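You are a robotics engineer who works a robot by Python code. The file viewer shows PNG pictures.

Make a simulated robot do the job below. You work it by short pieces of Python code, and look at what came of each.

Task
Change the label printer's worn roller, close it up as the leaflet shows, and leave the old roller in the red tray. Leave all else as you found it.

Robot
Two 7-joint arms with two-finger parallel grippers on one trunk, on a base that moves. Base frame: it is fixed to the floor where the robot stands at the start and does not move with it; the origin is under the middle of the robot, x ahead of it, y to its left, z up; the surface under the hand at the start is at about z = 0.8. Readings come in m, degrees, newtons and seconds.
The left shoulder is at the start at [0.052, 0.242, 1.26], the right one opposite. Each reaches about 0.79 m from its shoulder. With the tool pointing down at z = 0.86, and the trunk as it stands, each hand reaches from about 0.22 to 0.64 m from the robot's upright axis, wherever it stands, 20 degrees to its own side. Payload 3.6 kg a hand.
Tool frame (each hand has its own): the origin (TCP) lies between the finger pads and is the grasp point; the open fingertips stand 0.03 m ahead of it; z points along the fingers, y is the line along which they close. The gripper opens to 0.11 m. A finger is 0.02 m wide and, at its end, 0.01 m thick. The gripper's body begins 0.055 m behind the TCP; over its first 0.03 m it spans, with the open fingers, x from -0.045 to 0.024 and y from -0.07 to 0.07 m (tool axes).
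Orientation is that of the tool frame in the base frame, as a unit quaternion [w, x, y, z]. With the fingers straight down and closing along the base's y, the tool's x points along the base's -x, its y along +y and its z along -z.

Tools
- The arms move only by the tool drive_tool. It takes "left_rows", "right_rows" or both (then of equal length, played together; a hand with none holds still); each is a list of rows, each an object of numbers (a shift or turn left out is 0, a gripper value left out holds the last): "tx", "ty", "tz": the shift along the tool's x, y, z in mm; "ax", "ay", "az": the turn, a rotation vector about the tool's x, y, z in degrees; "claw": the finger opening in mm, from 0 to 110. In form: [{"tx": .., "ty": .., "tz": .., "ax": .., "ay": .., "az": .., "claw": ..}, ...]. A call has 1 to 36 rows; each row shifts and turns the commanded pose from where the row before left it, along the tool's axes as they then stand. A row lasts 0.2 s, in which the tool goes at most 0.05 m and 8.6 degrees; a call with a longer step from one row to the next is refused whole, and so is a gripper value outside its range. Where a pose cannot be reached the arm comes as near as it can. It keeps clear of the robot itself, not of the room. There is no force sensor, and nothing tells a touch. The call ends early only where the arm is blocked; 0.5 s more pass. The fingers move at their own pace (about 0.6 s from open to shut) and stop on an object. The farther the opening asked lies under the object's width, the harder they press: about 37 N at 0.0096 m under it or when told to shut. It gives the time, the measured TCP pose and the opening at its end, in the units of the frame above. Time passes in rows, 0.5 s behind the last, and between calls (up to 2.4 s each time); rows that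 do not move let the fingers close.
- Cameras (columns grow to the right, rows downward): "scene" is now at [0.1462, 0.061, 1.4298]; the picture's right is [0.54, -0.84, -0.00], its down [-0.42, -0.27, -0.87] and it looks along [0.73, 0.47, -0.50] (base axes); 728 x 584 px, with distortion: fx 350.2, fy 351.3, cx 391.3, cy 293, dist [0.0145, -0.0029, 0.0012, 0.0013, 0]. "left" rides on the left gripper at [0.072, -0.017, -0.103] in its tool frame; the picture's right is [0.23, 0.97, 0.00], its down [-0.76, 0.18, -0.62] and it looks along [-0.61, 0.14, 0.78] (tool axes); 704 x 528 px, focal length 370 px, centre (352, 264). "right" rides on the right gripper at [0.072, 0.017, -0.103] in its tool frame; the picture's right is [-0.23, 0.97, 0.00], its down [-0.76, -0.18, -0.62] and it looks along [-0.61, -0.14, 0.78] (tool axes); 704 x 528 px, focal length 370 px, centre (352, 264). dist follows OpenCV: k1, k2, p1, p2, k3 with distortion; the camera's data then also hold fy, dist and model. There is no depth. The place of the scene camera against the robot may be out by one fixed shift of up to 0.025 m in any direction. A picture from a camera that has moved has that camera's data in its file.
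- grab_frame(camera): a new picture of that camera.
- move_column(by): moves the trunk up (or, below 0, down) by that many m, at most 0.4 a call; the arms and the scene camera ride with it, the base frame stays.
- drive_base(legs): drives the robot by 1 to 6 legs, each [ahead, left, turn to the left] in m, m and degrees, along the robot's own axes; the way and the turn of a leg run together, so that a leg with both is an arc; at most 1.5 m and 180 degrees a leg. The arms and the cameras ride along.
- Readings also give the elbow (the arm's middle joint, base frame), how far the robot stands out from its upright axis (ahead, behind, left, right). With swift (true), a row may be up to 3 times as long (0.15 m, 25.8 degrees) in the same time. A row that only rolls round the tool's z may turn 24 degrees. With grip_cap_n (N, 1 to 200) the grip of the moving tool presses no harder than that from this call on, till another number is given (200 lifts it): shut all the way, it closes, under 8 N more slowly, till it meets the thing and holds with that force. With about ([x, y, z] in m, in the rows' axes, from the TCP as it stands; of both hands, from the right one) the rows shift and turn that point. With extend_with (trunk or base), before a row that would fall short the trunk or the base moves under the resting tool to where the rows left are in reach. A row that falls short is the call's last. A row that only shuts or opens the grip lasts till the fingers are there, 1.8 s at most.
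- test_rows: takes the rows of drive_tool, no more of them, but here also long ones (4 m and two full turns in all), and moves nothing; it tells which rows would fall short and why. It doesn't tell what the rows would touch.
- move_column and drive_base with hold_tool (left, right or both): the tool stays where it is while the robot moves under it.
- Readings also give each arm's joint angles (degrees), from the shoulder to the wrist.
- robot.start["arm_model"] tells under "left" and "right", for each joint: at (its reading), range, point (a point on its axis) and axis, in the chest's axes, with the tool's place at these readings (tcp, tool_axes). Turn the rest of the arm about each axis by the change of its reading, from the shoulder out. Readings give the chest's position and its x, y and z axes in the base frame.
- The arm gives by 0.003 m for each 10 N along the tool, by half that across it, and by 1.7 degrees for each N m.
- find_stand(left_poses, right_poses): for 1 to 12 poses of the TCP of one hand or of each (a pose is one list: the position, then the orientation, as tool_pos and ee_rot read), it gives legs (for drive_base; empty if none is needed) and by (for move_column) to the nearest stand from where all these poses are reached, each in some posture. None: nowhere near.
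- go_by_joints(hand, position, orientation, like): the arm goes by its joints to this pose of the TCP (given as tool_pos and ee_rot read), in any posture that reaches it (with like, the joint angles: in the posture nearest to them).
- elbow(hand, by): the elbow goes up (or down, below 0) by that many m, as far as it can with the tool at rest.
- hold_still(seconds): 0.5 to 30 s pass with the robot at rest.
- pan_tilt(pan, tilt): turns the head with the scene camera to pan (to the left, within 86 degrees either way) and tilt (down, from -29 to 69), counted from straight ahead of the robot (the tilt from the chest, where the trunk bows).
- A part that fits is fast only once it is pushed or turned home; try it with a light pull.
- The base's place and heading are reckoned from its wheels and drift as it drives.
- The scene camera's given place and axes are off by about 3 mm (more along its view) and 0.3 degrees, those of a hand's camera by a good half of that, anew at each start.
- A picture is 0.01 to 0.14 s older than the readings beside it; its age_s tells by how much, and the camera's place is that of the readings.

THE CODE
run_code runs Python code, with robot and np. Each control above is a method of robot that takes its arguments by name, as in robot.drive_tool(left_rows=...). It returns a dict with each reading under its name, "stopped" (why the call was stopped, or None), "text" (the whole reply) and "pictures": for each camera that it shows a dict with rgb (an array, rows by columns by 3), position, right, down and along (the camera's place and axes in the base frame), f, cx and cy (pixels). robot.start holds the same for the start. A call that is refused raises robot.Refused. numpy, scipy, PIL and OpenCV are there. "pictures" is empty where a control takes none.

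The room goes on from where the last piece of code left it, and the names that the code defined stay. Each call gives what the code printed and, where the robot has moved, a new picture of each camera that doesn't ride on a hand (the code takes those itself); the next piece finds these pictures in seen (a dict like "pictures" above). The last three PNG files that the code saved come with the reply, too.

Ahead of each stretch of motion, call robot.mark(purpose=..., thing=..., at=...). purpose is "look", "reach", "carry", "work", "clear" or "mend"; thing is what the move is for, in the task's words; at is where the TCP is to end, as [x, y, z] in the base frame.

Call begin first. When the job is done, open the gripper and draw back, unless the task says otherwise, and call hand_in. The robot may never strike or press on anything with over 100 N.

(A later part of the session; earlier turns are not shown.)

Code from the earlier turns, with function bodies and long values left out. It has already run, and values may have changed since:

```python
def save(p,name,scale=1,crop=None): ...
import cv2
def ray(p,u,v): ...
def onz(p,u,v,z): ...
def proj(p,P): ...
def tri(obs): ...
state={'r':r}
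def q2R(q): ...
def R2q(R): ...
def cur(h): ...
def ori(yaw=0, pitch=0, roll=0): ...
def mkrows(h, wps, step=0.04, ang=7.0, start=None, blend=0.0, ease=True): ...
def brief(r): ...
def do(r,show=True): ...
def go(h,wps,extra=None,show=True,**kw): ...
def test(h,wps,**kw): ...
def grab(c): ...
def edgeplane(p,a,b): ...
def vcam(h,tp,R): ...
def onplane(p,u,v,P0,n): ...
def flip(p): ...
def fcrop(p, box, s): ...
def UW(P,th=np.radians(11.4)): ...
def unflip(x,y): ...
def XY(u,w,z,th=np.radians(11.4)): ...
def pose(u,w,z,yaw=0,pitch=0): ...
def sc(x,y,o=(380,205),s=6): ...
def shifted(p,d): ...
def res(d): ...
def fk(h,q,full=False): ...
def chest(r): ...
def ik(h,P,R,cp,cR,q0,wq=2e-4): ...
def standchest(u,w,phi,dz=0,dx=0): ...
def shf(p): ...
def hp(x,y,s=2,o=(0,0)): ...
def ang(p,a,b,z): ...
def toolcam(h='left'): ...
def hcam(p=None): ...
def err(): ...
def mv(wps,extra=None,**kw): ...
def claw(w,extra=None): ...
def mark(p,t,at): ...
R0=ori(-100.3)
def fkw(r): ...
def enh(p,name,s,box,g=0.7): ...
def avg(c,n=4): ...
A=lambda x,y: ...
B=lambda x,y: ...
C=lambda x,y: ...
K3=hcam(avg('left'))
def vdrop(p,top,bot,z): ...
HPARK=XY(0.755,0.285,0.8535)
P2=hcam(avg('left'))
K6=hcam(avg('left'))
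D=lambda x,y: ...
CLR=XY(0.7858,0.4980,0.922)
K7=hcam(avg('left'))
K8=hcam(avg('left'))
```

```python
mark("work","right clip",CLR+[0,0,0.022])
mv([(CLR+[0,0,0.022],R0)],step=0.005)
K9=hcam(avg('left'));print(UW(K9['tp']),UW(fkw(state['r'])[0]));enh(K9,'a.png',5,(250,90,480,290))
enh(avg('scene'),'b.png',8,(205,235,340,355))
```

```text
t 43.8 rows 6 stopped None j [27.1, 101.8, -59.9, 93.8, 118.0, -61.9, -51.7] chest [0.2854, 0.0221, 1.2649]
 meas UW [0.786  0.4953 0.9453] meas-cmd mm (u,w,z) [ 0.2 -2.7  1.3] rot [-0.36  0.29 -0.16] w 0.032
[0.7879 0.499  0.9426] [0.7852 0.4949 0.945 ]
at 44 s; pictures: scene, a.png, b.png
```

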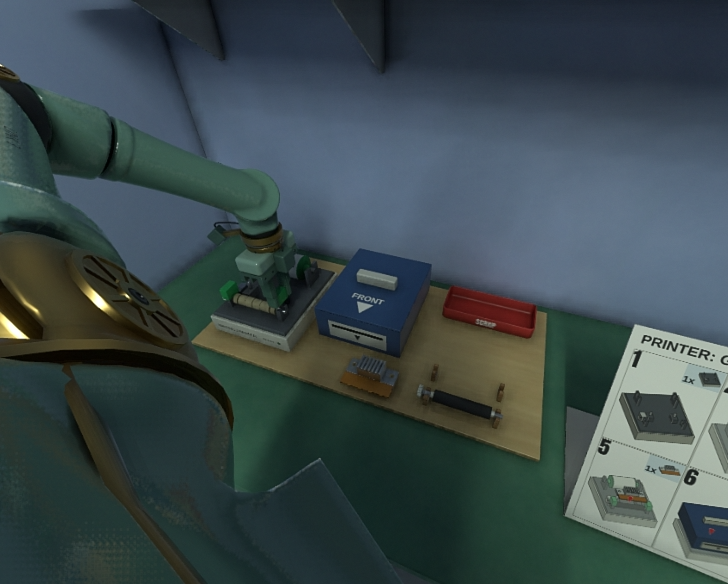

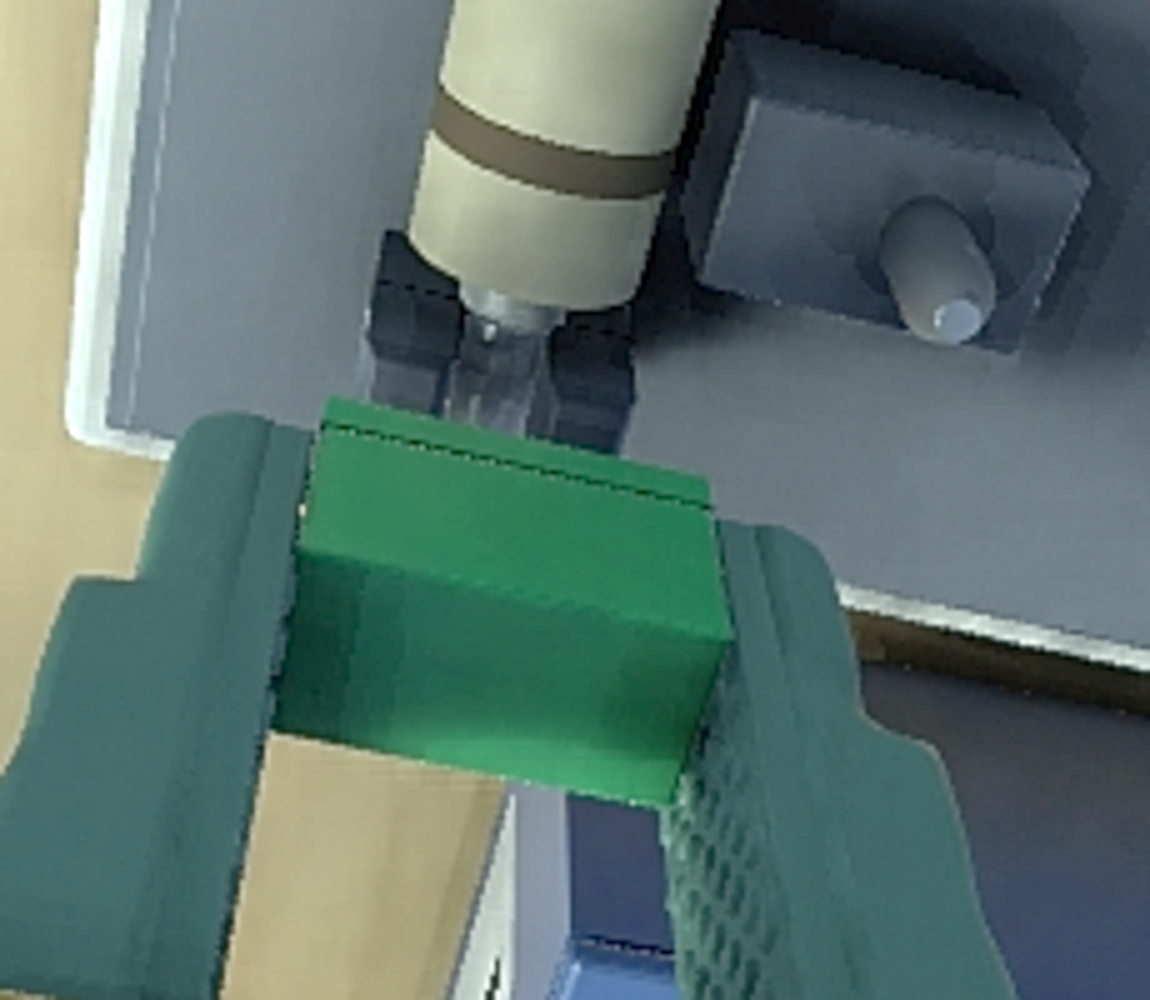

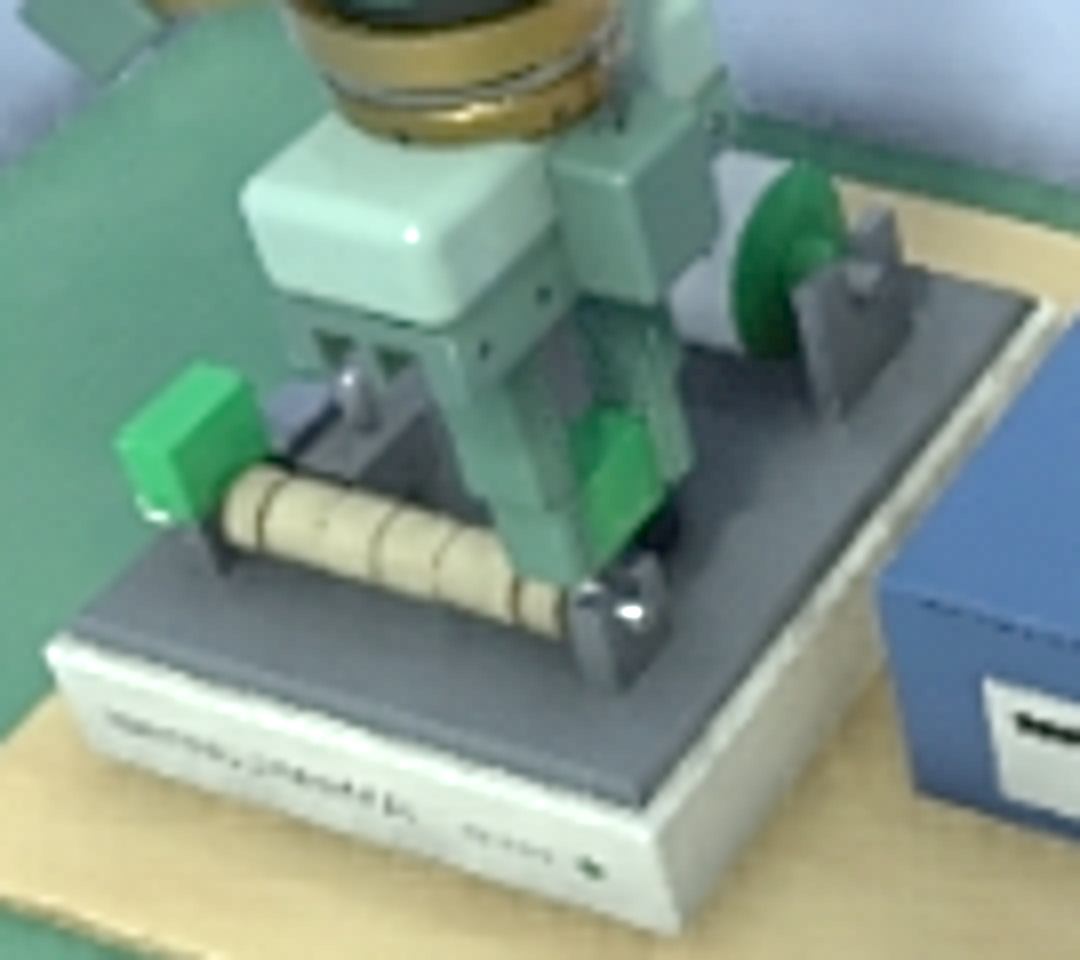

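```python
RPARK=XY(0.750,0.380,0.8455)
mark("carry","right clip",RPARK)
mv([(CLR+[0,0,0.036],R0),(XY(0.757,0.41,0.945),R0),(RPARK+[0,0,0.05],R0),(RPARK+[0,0,0.009],R0)],blend=0.5,step=0.035)
f0=fkw(state['r'])[0];P0=hcam(avg('left'))
mv([(RPARK,R0)],step=0.004)
f1=fkw(state['r'])[0];P3=hcam(avg('left'));print(UW(f0),UW(f1),UW(P0['tp']),UW(P3['tp']))
enh(P3,'a.png',2,(0,0,704,350))
```

```text
t 46.0 rows 7 stopped None j [20.9, 85.9, -55.1, 104.0, 91.6, -62.8, -21.6] chest [0.2854, 0.022, 1.2649]
 meas UW [0.7498 0.3782 0.8547] meas-cmd mm (u,w,z) [-0.2 -1.8  0.2] rot [-0.36  0.29 -0.16] w 0.032
t 47.1 rows 4 stopped None j [20.5, 84.6, -55.4, 102.7, 90.7, -62.1, -22.1] chest [0.2853, 0.022, 1.2649]
 meas UW [0.7487 0.3794 0.8467] meas-cmd mm (u,w,z) [-1.3 -0.6  1.2] rot [-0.36  0.29 -0.16] w 0.032
[0.7491 0.3779 0.8563] [0.7485 0.3776 0.8468] [0.7505 0.3806 0.8552] [0.7513 0.3807 0.8449]
at 47 s; pictures: scene, a.png
```

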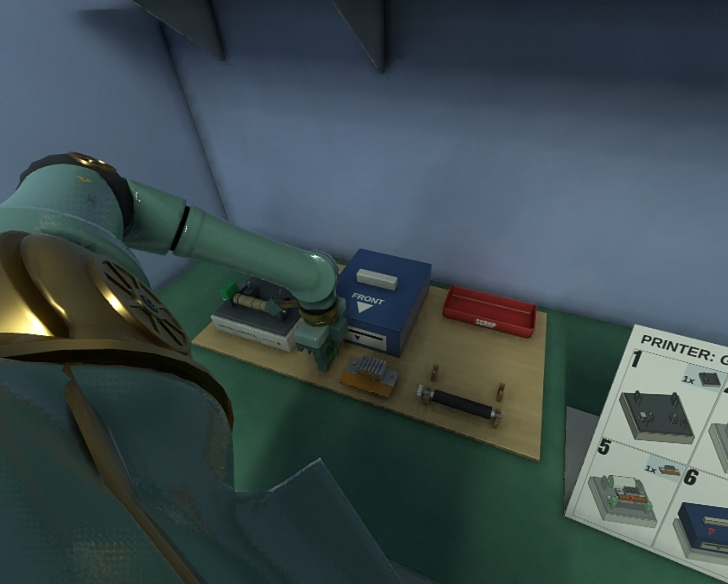

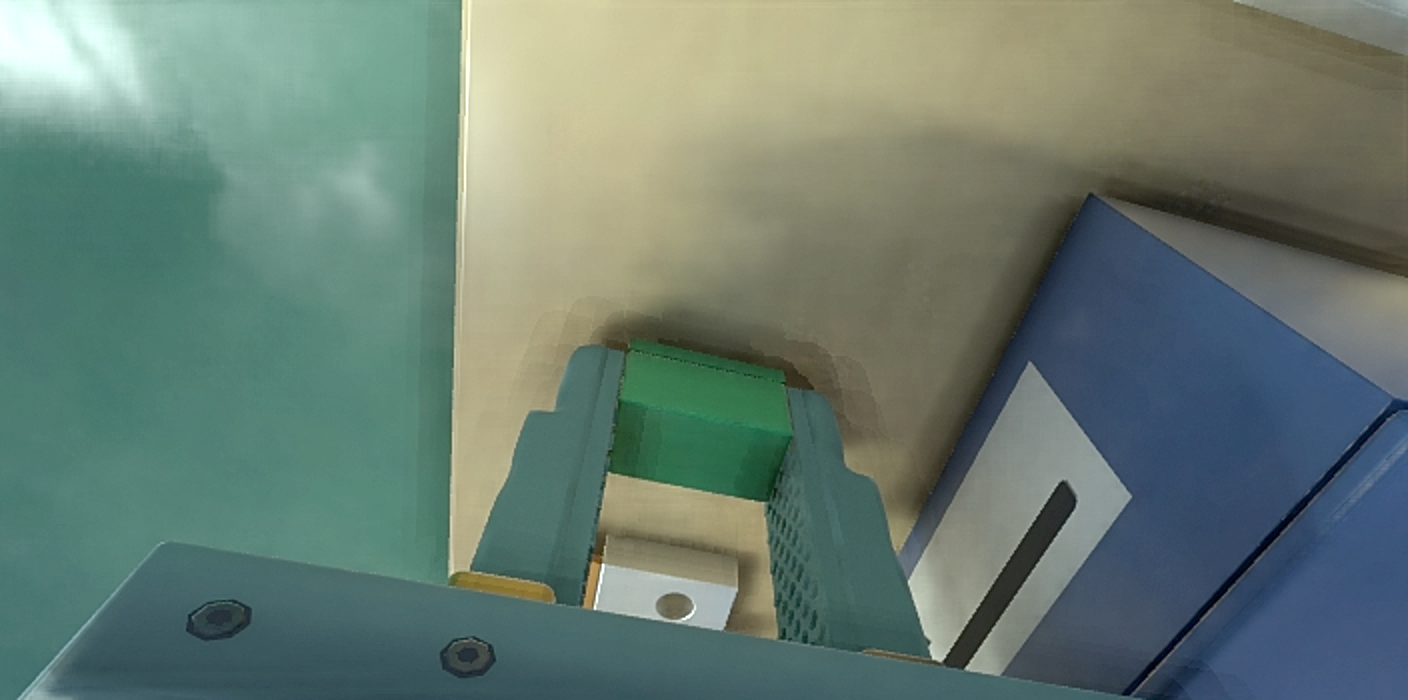

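```python
RPARK=XY(0.750,0.380,0.8433)
mark("carry","right clip",RPARK)
mv([(RPARK,R0)])
f2=fkw(state['r'])[0];P4=hcam(avg('left'));print(UW(f2),UW(P4['tp']))
def shift_est(a,b,box):
    ga=cv2.cvtColor(a['rgb'],cv2.COLOR_RGB2GRAY).astype(np.float32);gb=cv2.cvtColor(b['rgb'],cv2.COLOR_RGB2GRAY).astype(np.float32)
    x0,y0,x1,y1=box;m=14
    t=ga[y0:y1,x0:x1];X0=max(x0-m,0);Y0=max(y0-m,0);s=gb[Y0:y1+m,X0:x1+m]
    c=cv2.matchTemplate(s,t,cv2.TM_CCOEFF_NORMED);j,i=np.unravel_index(c.argmax(),c.shape)
    def sub(v,k): return 0 if k==0 or k==len(v)-1 else 0.5*(v[k-1]-v[k+1])/(v[k-1]-2*v[k]+v[k+1])
    return np.array([X0+i+sub(c[j],i)-x0,Y0+j+sub(c[:,i],j)-y0,c.max()])
print(shift_est(P3,P4,(500,165,570,260)),shift_est(P3,P4,(305,165,395,250)))
X=onz(P3,*hp(1030,362),0.83);print(proj(P3,X+[0,0,0.0022])-proj(P3,X))
```

```text
t 47.7 rows 1 stopped None j [20.5, 84.3, -55.4, 102.4, 90.6, -62.1, -22.1] chest [0.2854, 0.022, 1.2649]
 meas UW [0.7502 0.379  0.8443] meas-cmd mm (u,w,z) [ 0.2 -1.   1. ] rot [-0.36  0.29 -0.16] w 0.032
[0.749  0.3773 0.8452] [0.7509 0.3806 0.8427]
[1.3578 2.112  0.9801] [-0.0196  0.0414  0.9919]
[[2.1503 2.8497]]
at 48 s; pictures: scene
```

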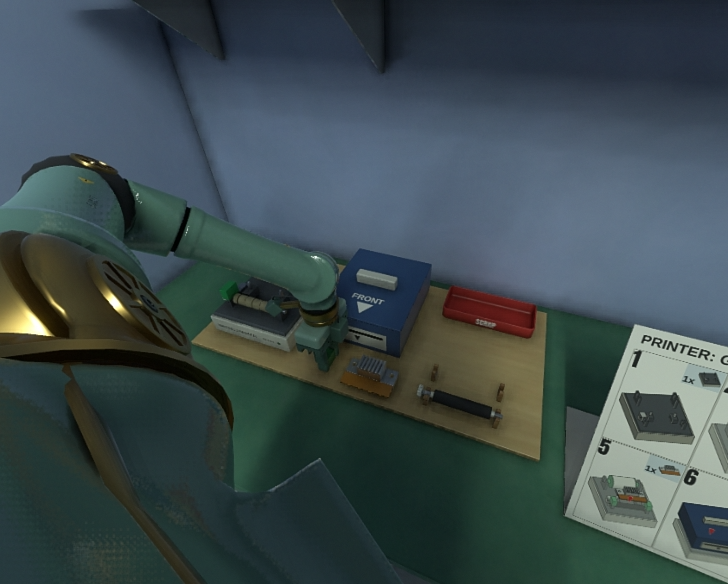

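```python
mark("clear","right clip",RPARK+[0,0,0.04])
claw(46)
P5=hcam(avg('left'));print(shift_est(P4,P5,(322,175,385,245)),shift_est(P4,P5,(500,165,570,260)))
CLL=XY(0.7837,0.623,0.922)
mark("reach","left clip",CLL)
mv([(RPARK+[0,0,0.05],R0,46),(XY(0.76,0.42,0.955),R0,46),(XY(0.775,0.54,0.972),R0,46),(CLL+[0,0,0.038],R0,46)],blend=0.6)
K10=hcam(avg('left'));print(UW(K10['tp']),UW(fkw(state['r'])[0]));enh(K10,'a.png',4,(190,50,500,330))
```

```text
t 48.4 stopped None
 meas UW [0.75   0.3794 0.8445] meas-cmd mm (u,w,z) [-0.  -0.6  1.2] rot [-0.09  0.07 -0.41] w 0.046
[-1.3429  0.0773  0.9281] [-0.9374  0.5355  0.9893]
t 50.9 rows 10 stopped None j [33.0, 103.6, -72.0, 72.4, 137.1, -64.3, -81.3] chest [0.2872, 0.0228, 1.2624]
 meas UW [0.7844 0.6223 0.9609] meas-cmd mm (u,w,z) [ 0.7 -0.7  0.9] rot [-0.16 -0.02 -0.25] w 0.046
[0.7859 0.6236 0.9598] [0.785  0.6225 0.9616]
at 51 s; pictures: scene, a.png
```

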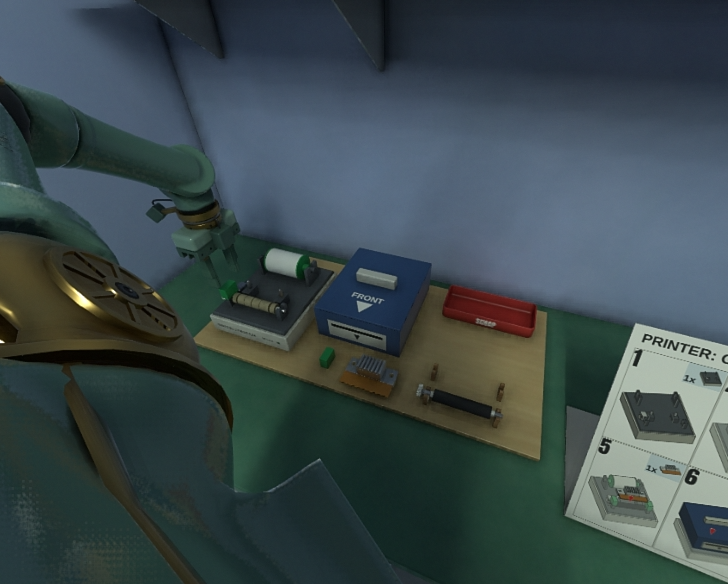

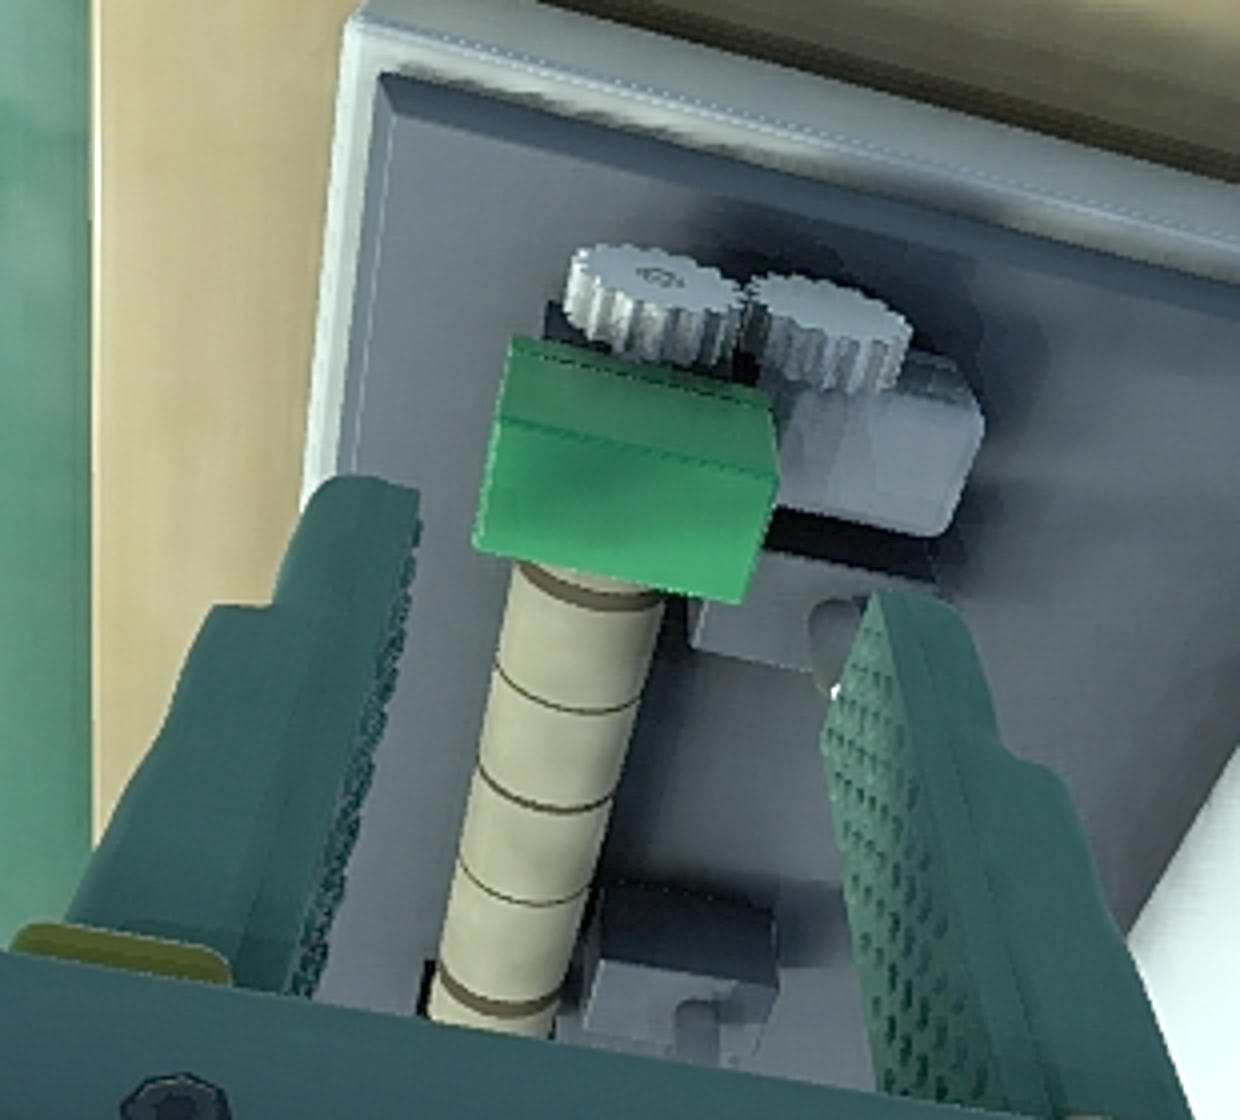

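```python
E=lambda x,y:(K10,*sc(x,y,(190,50),4))
for n,o in dict(mot=[E(937,533),(K3,*hp(838,105)),C(903,181),B(795,386)],FR=[E(473,546),(K3,*hp(461,42)),C(273,64),B(224,313)],BR=[E(741,603),(K3,*hp(683,99)),C(636,162),B(543,395)],FL=[E(497,418),B(240,124)]).items():
    X,e=tri(o);print(n,UW(X),e,'tool',K10['tR'].inv().apply(X-K10['tp']))
print([K10['tR'].inv().apply(onz(*E(x,y),K10['tp'][2]-0.0558)-K10['tp']) for x,y in[(497,418),(473,546),(741,603),(779,475)]])
print([K6['tR'].inv().apply(onz(*D(x,y),K6['tp'][2]-0.0558)-K6['tp']) for x,y in[(518,624),(496,750),(755,806),(787,682)]])
```

```text
mot [0.8292 0.6142 0.8772] [array([-0.9,  0.2]), array([2., 0.]), array([-1.9, -0.9]), array([0.9, 0.4])] tool [-0.0096  0.0433  0.0827]
FR [0.7677 0.612  0.9064] [array([-1.1,  0.3]), array([ 1.5, -0.9]), array([-1.3, -0.4]), array([1. , 0.5])] tool [-0.0111 -0.0183  0.0535]
BR [0.8004 0.6127 0.9067] [array([-0.6,  0.2]), array([ 1., -0.]), array([-1.5, -0.6]), array([1. , 0.2])] tool [-0.0109  0.0144  0.0531]
FL [0.7677 0.6292 0.9091] [array([-1.2,  0.4]), array([ 1.1, -0.3])] tool [ 0.006  -0.0181  0.0507]
[array([ 0.0041, -0.0177,  0.0558]), array([-0.0121, -0.0179,  0.0559]), array([-0.0122,  0.0151,  0.0558]), array([0.0048, 0.015 , 0.0558])]
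[array([ 0.004 , -0.0153,  0.0558]), array([-0.012 , -0.0151,  0.0559]), array([-0.0122,  0.0169,  0.0558]), array([0.0042, 0.0161, 0.0557])]
at 51 s; pictures: none, as the robot has not moved
```

```python
CLL=XY(0.7819,0.623,0.9225)
mark("reach","left clip",CLL)
mv([(CLL+[0,0,0.01],R0,43),(CLL,R0,43)],step=0.02)
K11=hcam(avg('left'))
claw(0)
K12=hcam(avg('left'));print(UW(K12['tp']),UW(fkw(state['r'])[0]));enh(K12,'a.png',2,(0,0,704,350))
print(shift_est(K11,K12,(322,175,385,245)),shift_est(K11,K12,(230,0,480,110)))
assert 0.030<state['r']['left_width']<0.034
mark("work","left clip",CLL+[0,0,0.022])
mv([(CLL+[0,0,0.022],R0)],step=0.005)
K13=hcam(avg('left'));print(UW(K13['tp']),UW(fkw(state['r'])[0]));enh(K13,'b.png',5,(250,70,480,290))
print(shift_est(K12,K13,(322,175,385,245)))
```

```text
t 51.6 rows 2 stopped None j [32.3, 99.5, -75.1, 69.6, 136.5, -59.5, -83.9] chest [0.2873, 0.0229, 1.2624]
 meas UW [0.7816 0.6225 0.9228] meas-cmd mm (u,w,z) [-0.3 -0.5  0.3] rot [-0.18  0.14 -0.25] w 0.0433
t 52.2 stopped None
 meas UW [0.7836 0.6233 0.9234] meas-cmd mm (u,w,z) [1.7 0.3 0.9] rot [-0.16 -0.02 -0.25] w 0.0315
[0.7829 0.6223 0.9222] [0.7835 0.6223 0.9246]
[-1.7217 -0.9918  0.8867] [0.1535 0.     0.9788]
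t 53.8 rows 6 stopped None j [32.7, 102.2, -73.5, 71.9, 136.7, -61.8, -82.2] chest [0.2873, 0.0229, 1.2624]
 meas UW [0.7828 0.6221 0.9456] meas-cmd mm (u,w,z) [ 0.9 -0.9  1.1] rot [-0.16 -0.02 -0.25] w 0.0315
[0.7844 0.6229 0.9438] [0.7831 0.6217 0.9461]
[ 0.0476 -0.1166  0.7294]
at 54 s; pictures: scene, a.png, b.png
```

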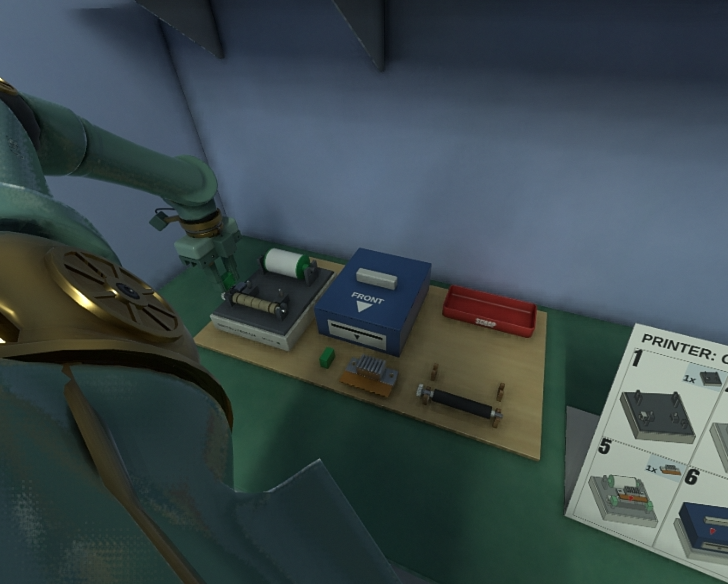

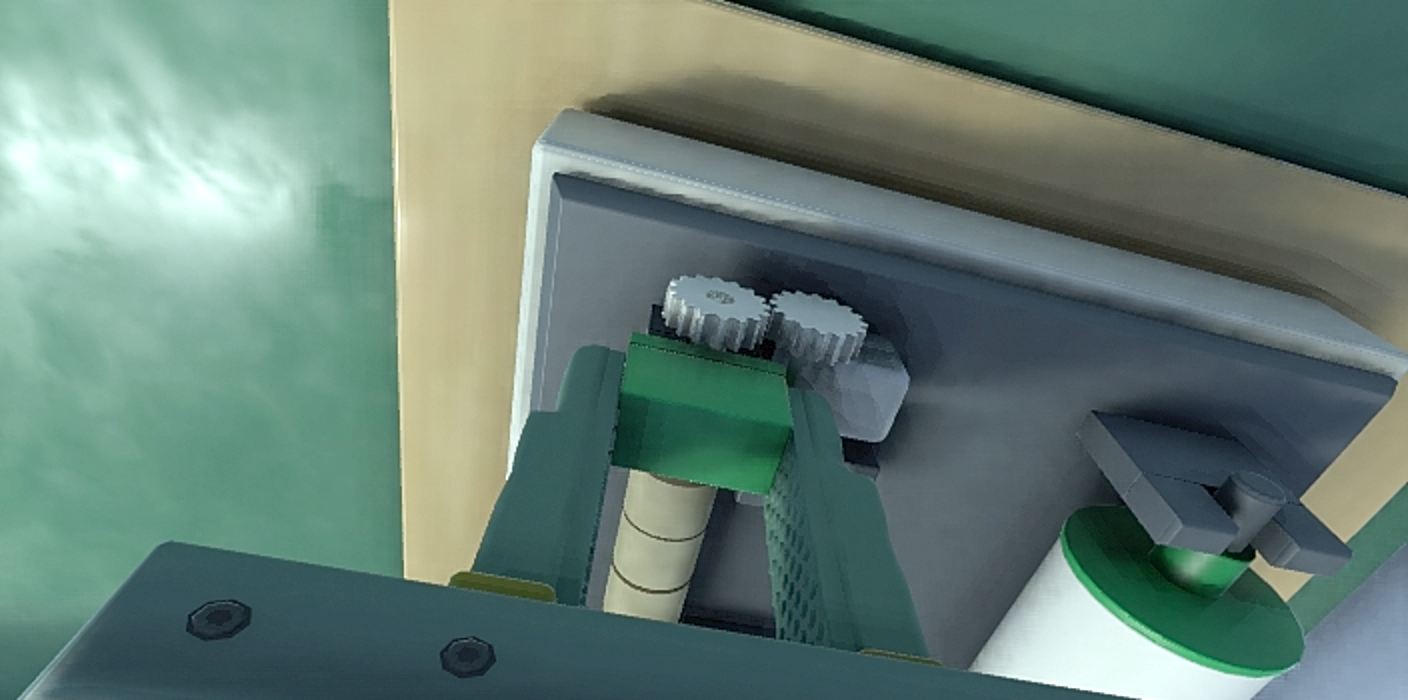

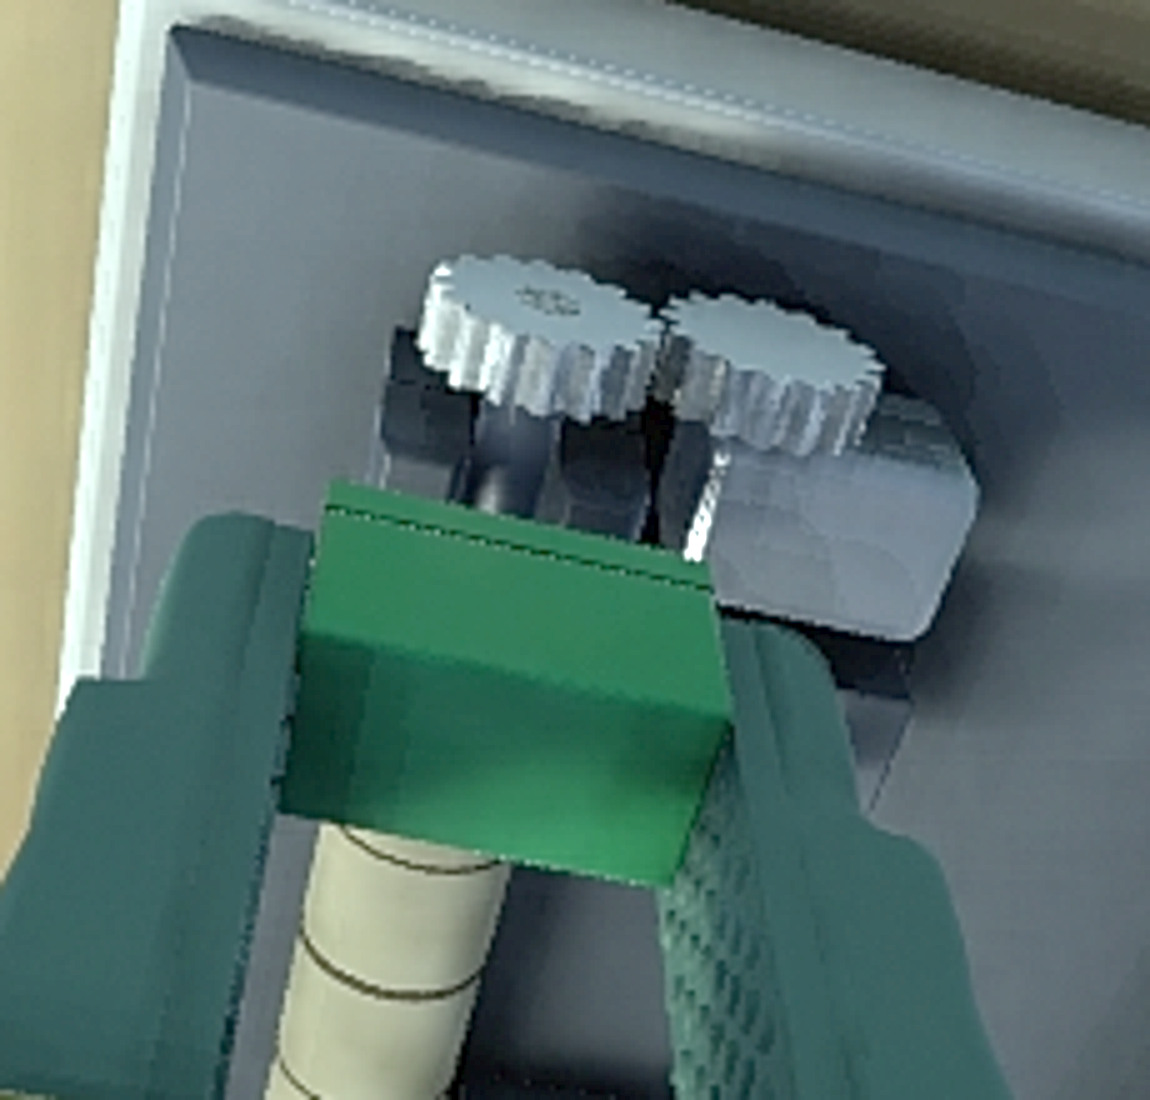

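```python
LPARK=XY(0.750,0.422,0.8436)
mark("carry","left clip",LPARK)
mv([(CLL+[0,0,0.04],R0),(XY(0.755,0.445,0.955),R0),(LPARK+[0,0,0.06],R0),(LPARK+[0,0,0.008],R0)],blend=0.5,step=0.04)
f0=fkw(state['r'])[0];P0=hcam(avg('left'))
mv([(LPARK,R0)],step=0.004)
f1=fkw(state['r'])[0];P6=hcam(avg('left'));print(UW(f0),UW(f1),UW(P0['tp']),UW(P6['tp']))
enh(P6,'a.png',2,(0,0,704,350))
```

```text
t 56.0 rows 9 stopped None j [19.9, 90.4, -58.7, 100.9, 95.1, -54.8, -31.3] chest [0.2873, 0.0229, 1.2624]
 meas UW [0.7498 0.4214 0.8529] meas-cmd mm (u,w,z) [-0.2 -0.6  1.3] rot [-0.16 -0.02 -0.25] w 0.0315
t 56.7 rows 2 stopped None j [19.7, 89.3, -58.8, 99.8, 94.4, -54.6, -31.4] chest [0.2867, 0.0227, 1.2625]
 meas UW [0.7495 0.4198 0.8458] meas-cmd mm (u,w,z) [-0.5 -2.2  2.2] rot [-0.09  0.07 -0.25] w 0.0315
[0.7503 0.4214 0.853 ] [0.7507 0.4215 0.8465] [0.7517 0.4222 0.8514] [0.7527 0.4222 0.8436]
at 57 s; pictures: scene, a.png
```

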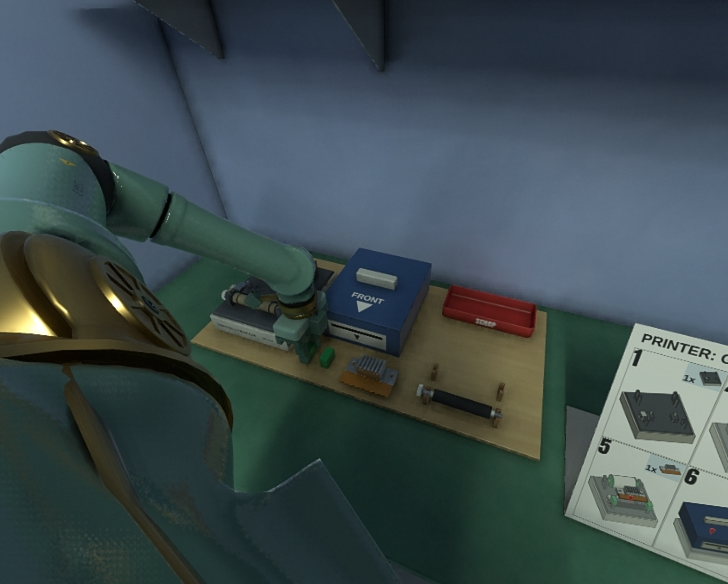

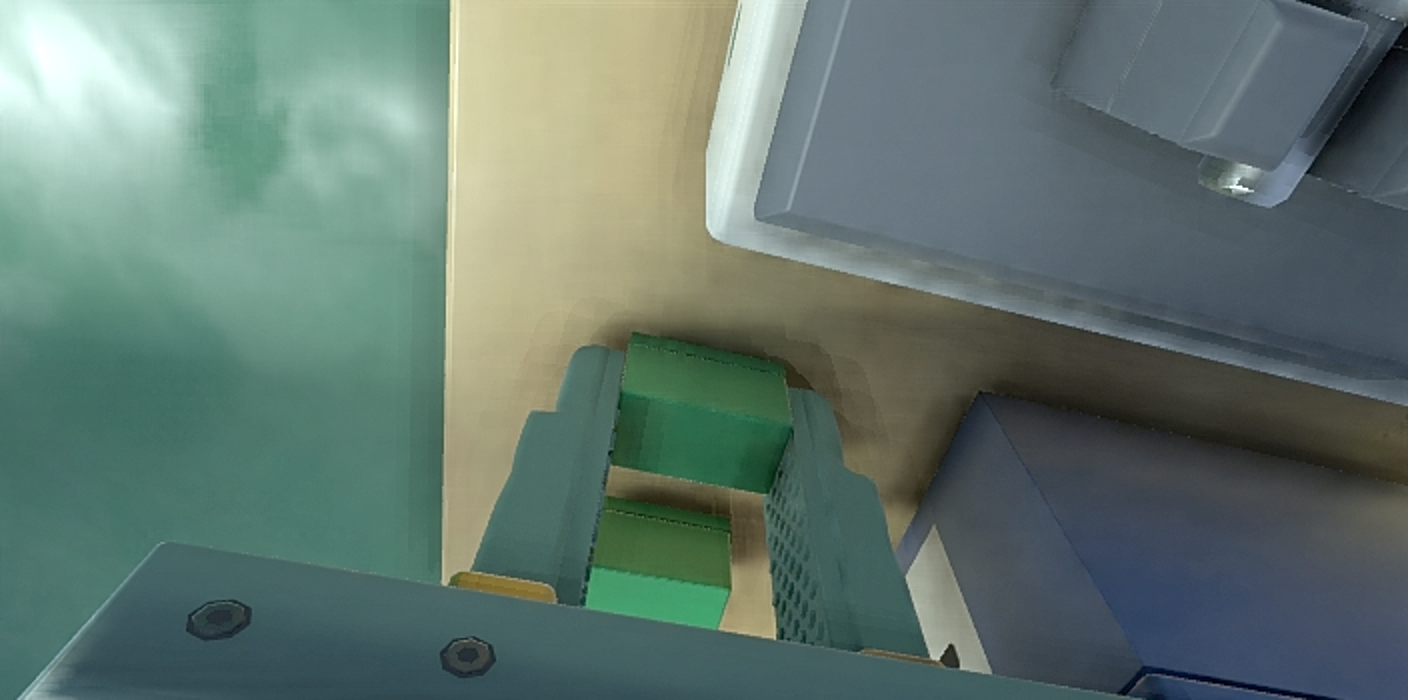

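```python
mark("clear","left clip",LPARK+[0,0,0.04])
claw(45)
P7=hcam(avg('left'));print(shift_est(P6,P7,(322,172,385,240)))
ROL=XY(0.7835,0.562,0.897)
mark("reach","old roller",ROL)
mv([(LPARK+[0,0,0.06],R0,45),(XY(0.76,0.445,0.955),R0,45),(ROL+[0,0,0.062],R0,45),(ROL+[0,0,0.045],R0,45)],blend=0.5)
K14=hcam(avg('left'));print(UW(K14['tp']),UW(fkw(state['r'])[0]));enh(K14,'a.png',4,(190,0,500,330))
```

```text
t 57.3 stopped None
 meas UW [0.7493 0.4213 0.8449] meas-cmd mm (u,w,z) [-0.7 -0.7  1.3] rot [-0.02  0.16 -0.25] w 0.0455
[-6.0404  2.1228  0.8634]
t 59.3 rows 8 stopped None j [28.8, 103.6, -66.8, 84.3, 127.5, -59.2, -68.3] chest [0.2874, 0.0227, 1.2621]
 meas UW [0.784  0.5613 0.9442] meas-cmd mm (u,w,z) [ 0.5 -0.7  2.2] rot [-0.18  0.14 -0.25] w 0.0455
[0.7843 0.5613 0.943 ] [0.7847 0.5607 0.944 ]
at 59 s; pictures: scene, a.png
```

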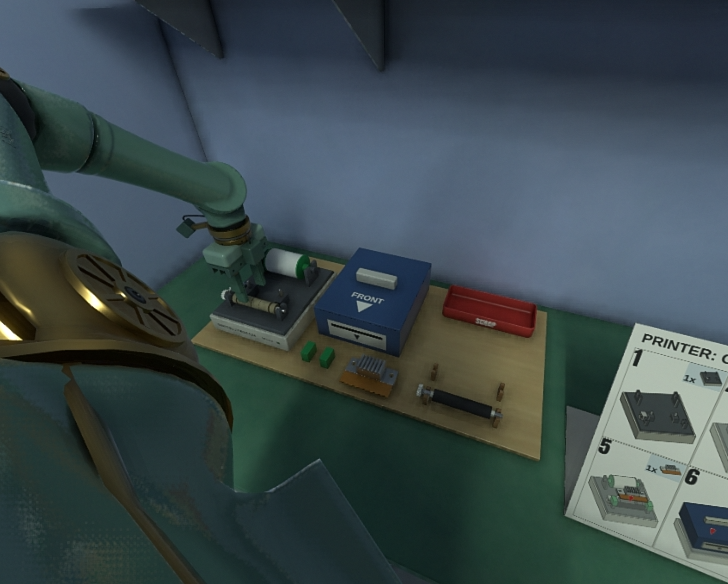

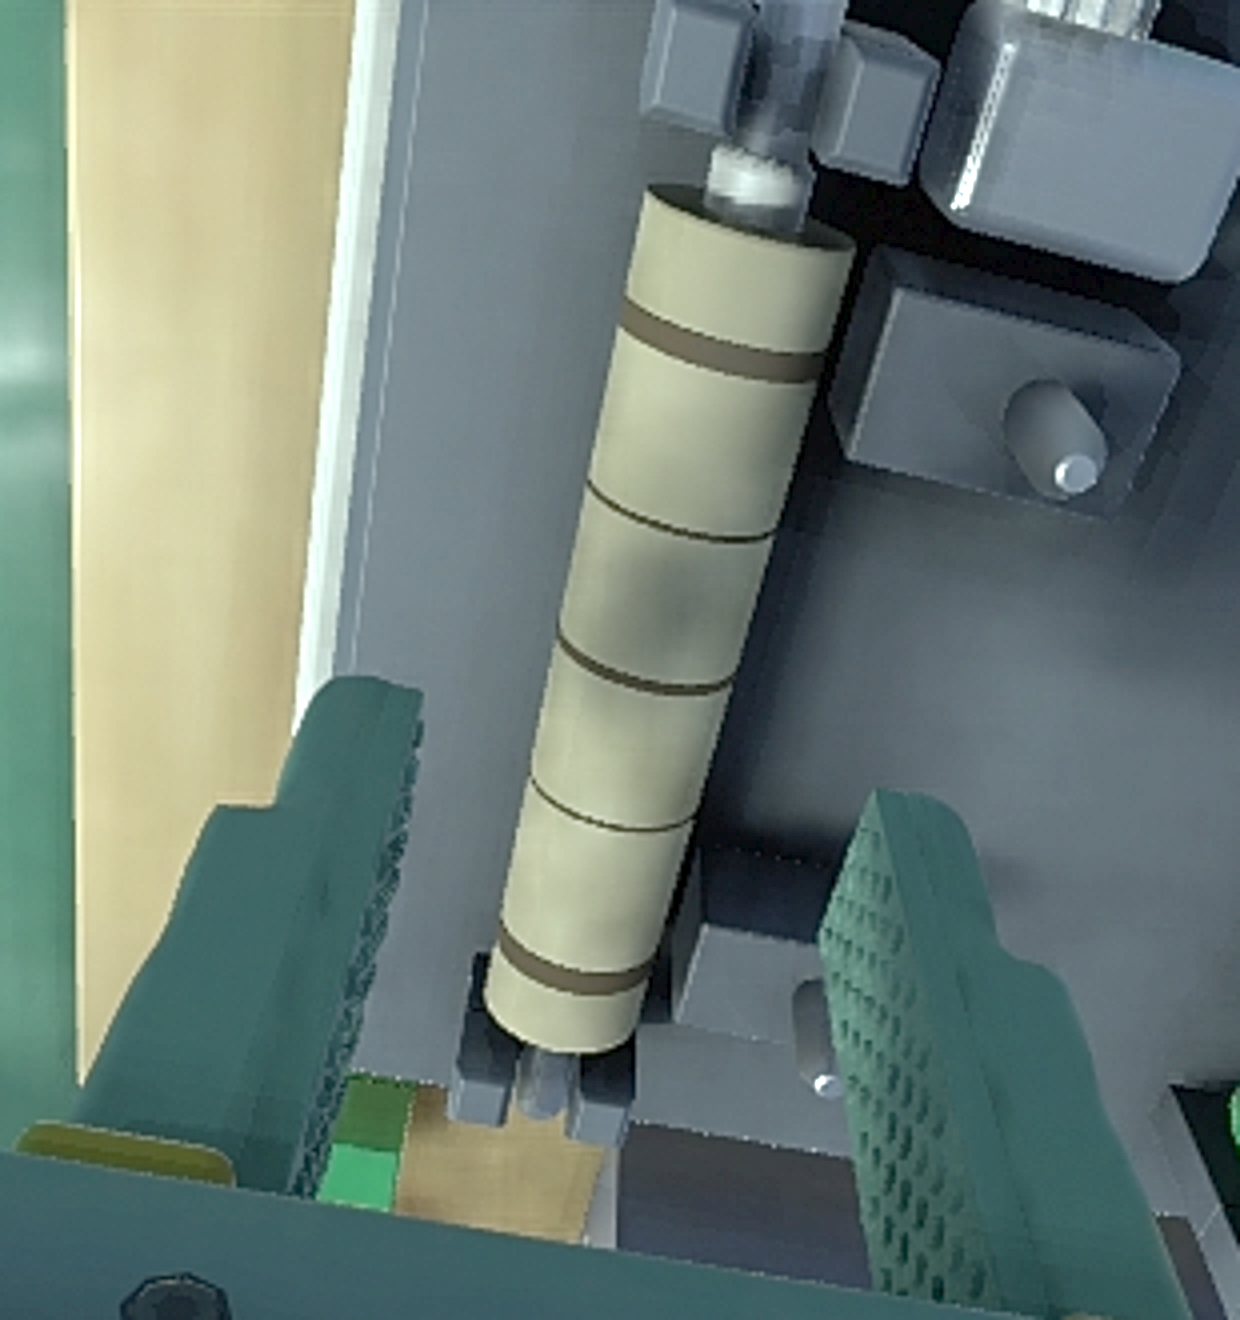

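```python
F=lambda x,y:(K14,*sc(x,y,(190,0),4))
for n,o in dict(ring4L=[F(533,778),D(646,199),E(461,858)],ring4R=[F(693,820),D(830,247),E(589,893)],ring2L=[F(588,482),E(497,666)],ring2R=[F(775,535),E(638,701)],pinR=[F(826,1084),D(975,567)],endR=[F(486,990),D(581,508)]).items():
    X,e=tri(o);print(n,UW(X),e,'tool',K14['tR'].inv().apply(X-K14['tp']))
for z in(.878,.881):print([UW(onz(*F(x,y),z)) for x,y in[(647,192),(855,246),(486,990),(635,1025)]])
print('posts',[UW(onz(*F(x,y),.893)) for x,y in[(672,25),(735,35),(655,100),(720,115),(865,60),(925,72),(840,140),(905,160)]])
enh(P6,'a.png',5,(260,140,440,300));enh(P7,'b.png',5,(260,140,440,300))
```

```text
ring4L [0.7751 0.5417 0.8778] [array([ 1. , -0.6]), array([-0.6,  0.3]), array([-0.4,  0.4])] tool [-0.0192 -0.0094  0.0653]
ring4R [0.7961 0.5427 0.8815] [array([ 1.4, -0.4]), array([-0.8,  0.2]), array([-0.6,  0.2])] tool [-0.0185  0.0116  0.0616]
ring2L [0.774  0.579  0.8776] [array([1.1, 0.3]), array([-0.9, -0.2])] tool [ 0.0181 -0.01    0.0653]
ring2R [0.7957 0.5786 0.8784] [array([0.4, 0.2]), array([-0.4, -0.1])] tool [0.0174 0.0117 0.0645]
pinR [0.82   0.5181 0.8988] [array([0.9, 0.3]), array([-1.1, -0.3])] tool [-0.0435  0.0352  0.0443]
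endR [0.7751 0.5063 0.8772] [array([0.8, 0.2]), array([-0.9, -0.2])] tool [-0.0546 -0.0099  0.066 ]
[array([0.7732, 0.6082, 0.878 ]), array([0.7949, 0.6087, 0.878 ]), array([0.7746, 0.5069, 0.878 ]), array([0.7965, 0.506 , 0.878 ])]
[array([0.7731, 0.6087, 0.881 ]), array([0.7944, 0.6091, 0.881 ]), array([0.7745, 0.5091, 0.881 ]), array([0.796 , 0.5082, 0.881 ])]
posts [array([0.7718, 0.6231, 0.893 ]), array([0.7772, 0.6237, 0.893 ]), array([0.7717, 0.6175, 0.893 ]), array([0.7776, 0.6178, 0.893 ]), array([0.7887, 0.6247, 0.893 ]), array([0.7941, 0.6251, 0.893 ]), array([0.7885, 0.6185, 0.893 ]), array([0.7947, 0.6185, 0.893 ])]
at 59 s; pictures: a.png, b.png
```

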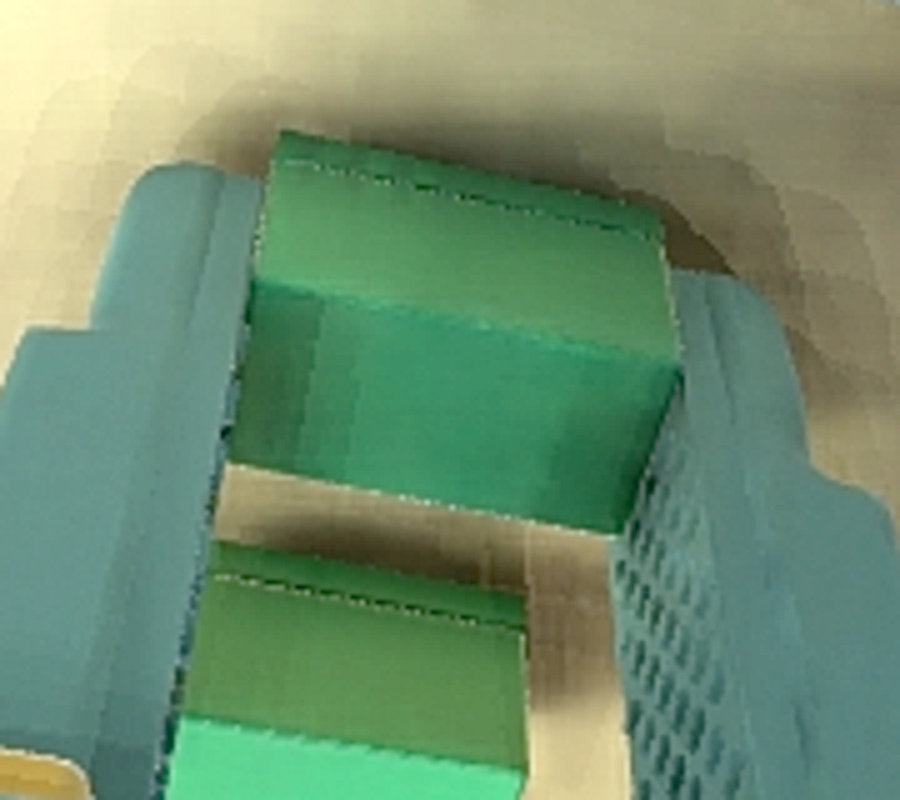

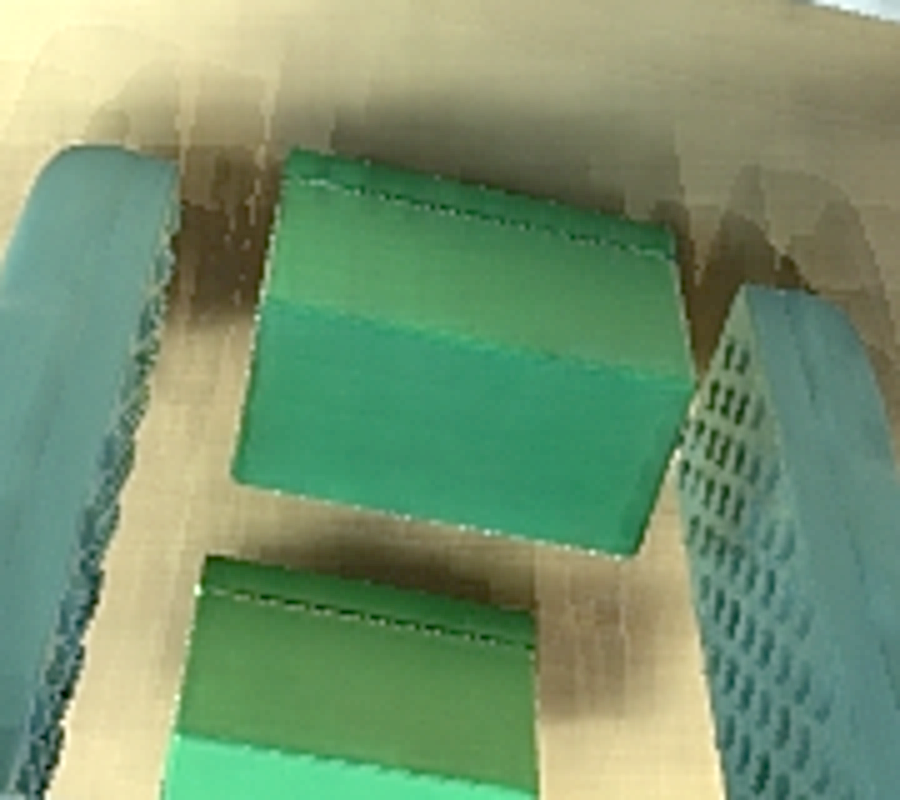

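```python
ROL=XY(0.7842,0.562,0.898)
mark("reach","old roller",ROL)
mv([(ROL+[0,0,0.012],R0,36),(ROL,R0,36)],step=0.018)
K15=hcam(avg('left'))
claw(0)
K16=hcam(avg('left'));print(UW(K16['tp']),UW(fkw(state['r'])[0]));enh(K16,'a.png',4,(190,0,500,330))
print(shift_est(K15,K16,(345,20,420,100)),shift_est(K15,K16,(430,60,520,160)))
assert 0.018<state['r']['left_width']<0.024
mark("work","old roller",ROL+[0,0,0.025])
mv([(ROL+[0,0,0.025],R0)],step=0.007)
K17=hcam(avg('left'));print(UW(K17['tp']),UW(fkw(state['r'])[0]));enh(K17,'b.png',4,(190,0,500,330))
```

```text
t 60.5 rows 4 stopped None j [27.4, 97.8, -68.8, 79.8, 125.0, -54.9, -70.1] chest [0.2873, 0.0228, 1.2621]
 meas UW [0.7842 0.5617 0.899 ] meas-cmd mm (u,w,z) [ 0.  -0.3  1. ] rot [-0.18  0.14 -0.25] w 0.0356
t 61.2 stopped None
 meas UW [0.7847 0.5592 0.8992] meas-cmd mm (u,w,z) [ 0.5 -2.8  1.2] rot [-0.18  0.14 -0.25] w 0.0206
[0.7848 0.5611 0.8967] [0.7844 0.5598 0.899 ]
[ 2.3335 -1.3367  0.9713] [ 3.0971 -0.7129  0.9879]
t 62.7 rows 5 stopped None j [28.0, 101.1, -67.6, 82.4, 126.4, -57.4, -69.0] chest [0.2874, 0.0228, 1.2621]
 meas UW [0.7849 0.5616 0.9242] meas-cmd mm (u,w,z) [ 0.7 -0.4  1.2] rot [-0.18  0.14 -0.25] w 0.0206
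[0.7846 0.5619 0.9229] [0.7842 0.5613 0.9243]
at 63 s; pictures: scene, a.png, b.png
```

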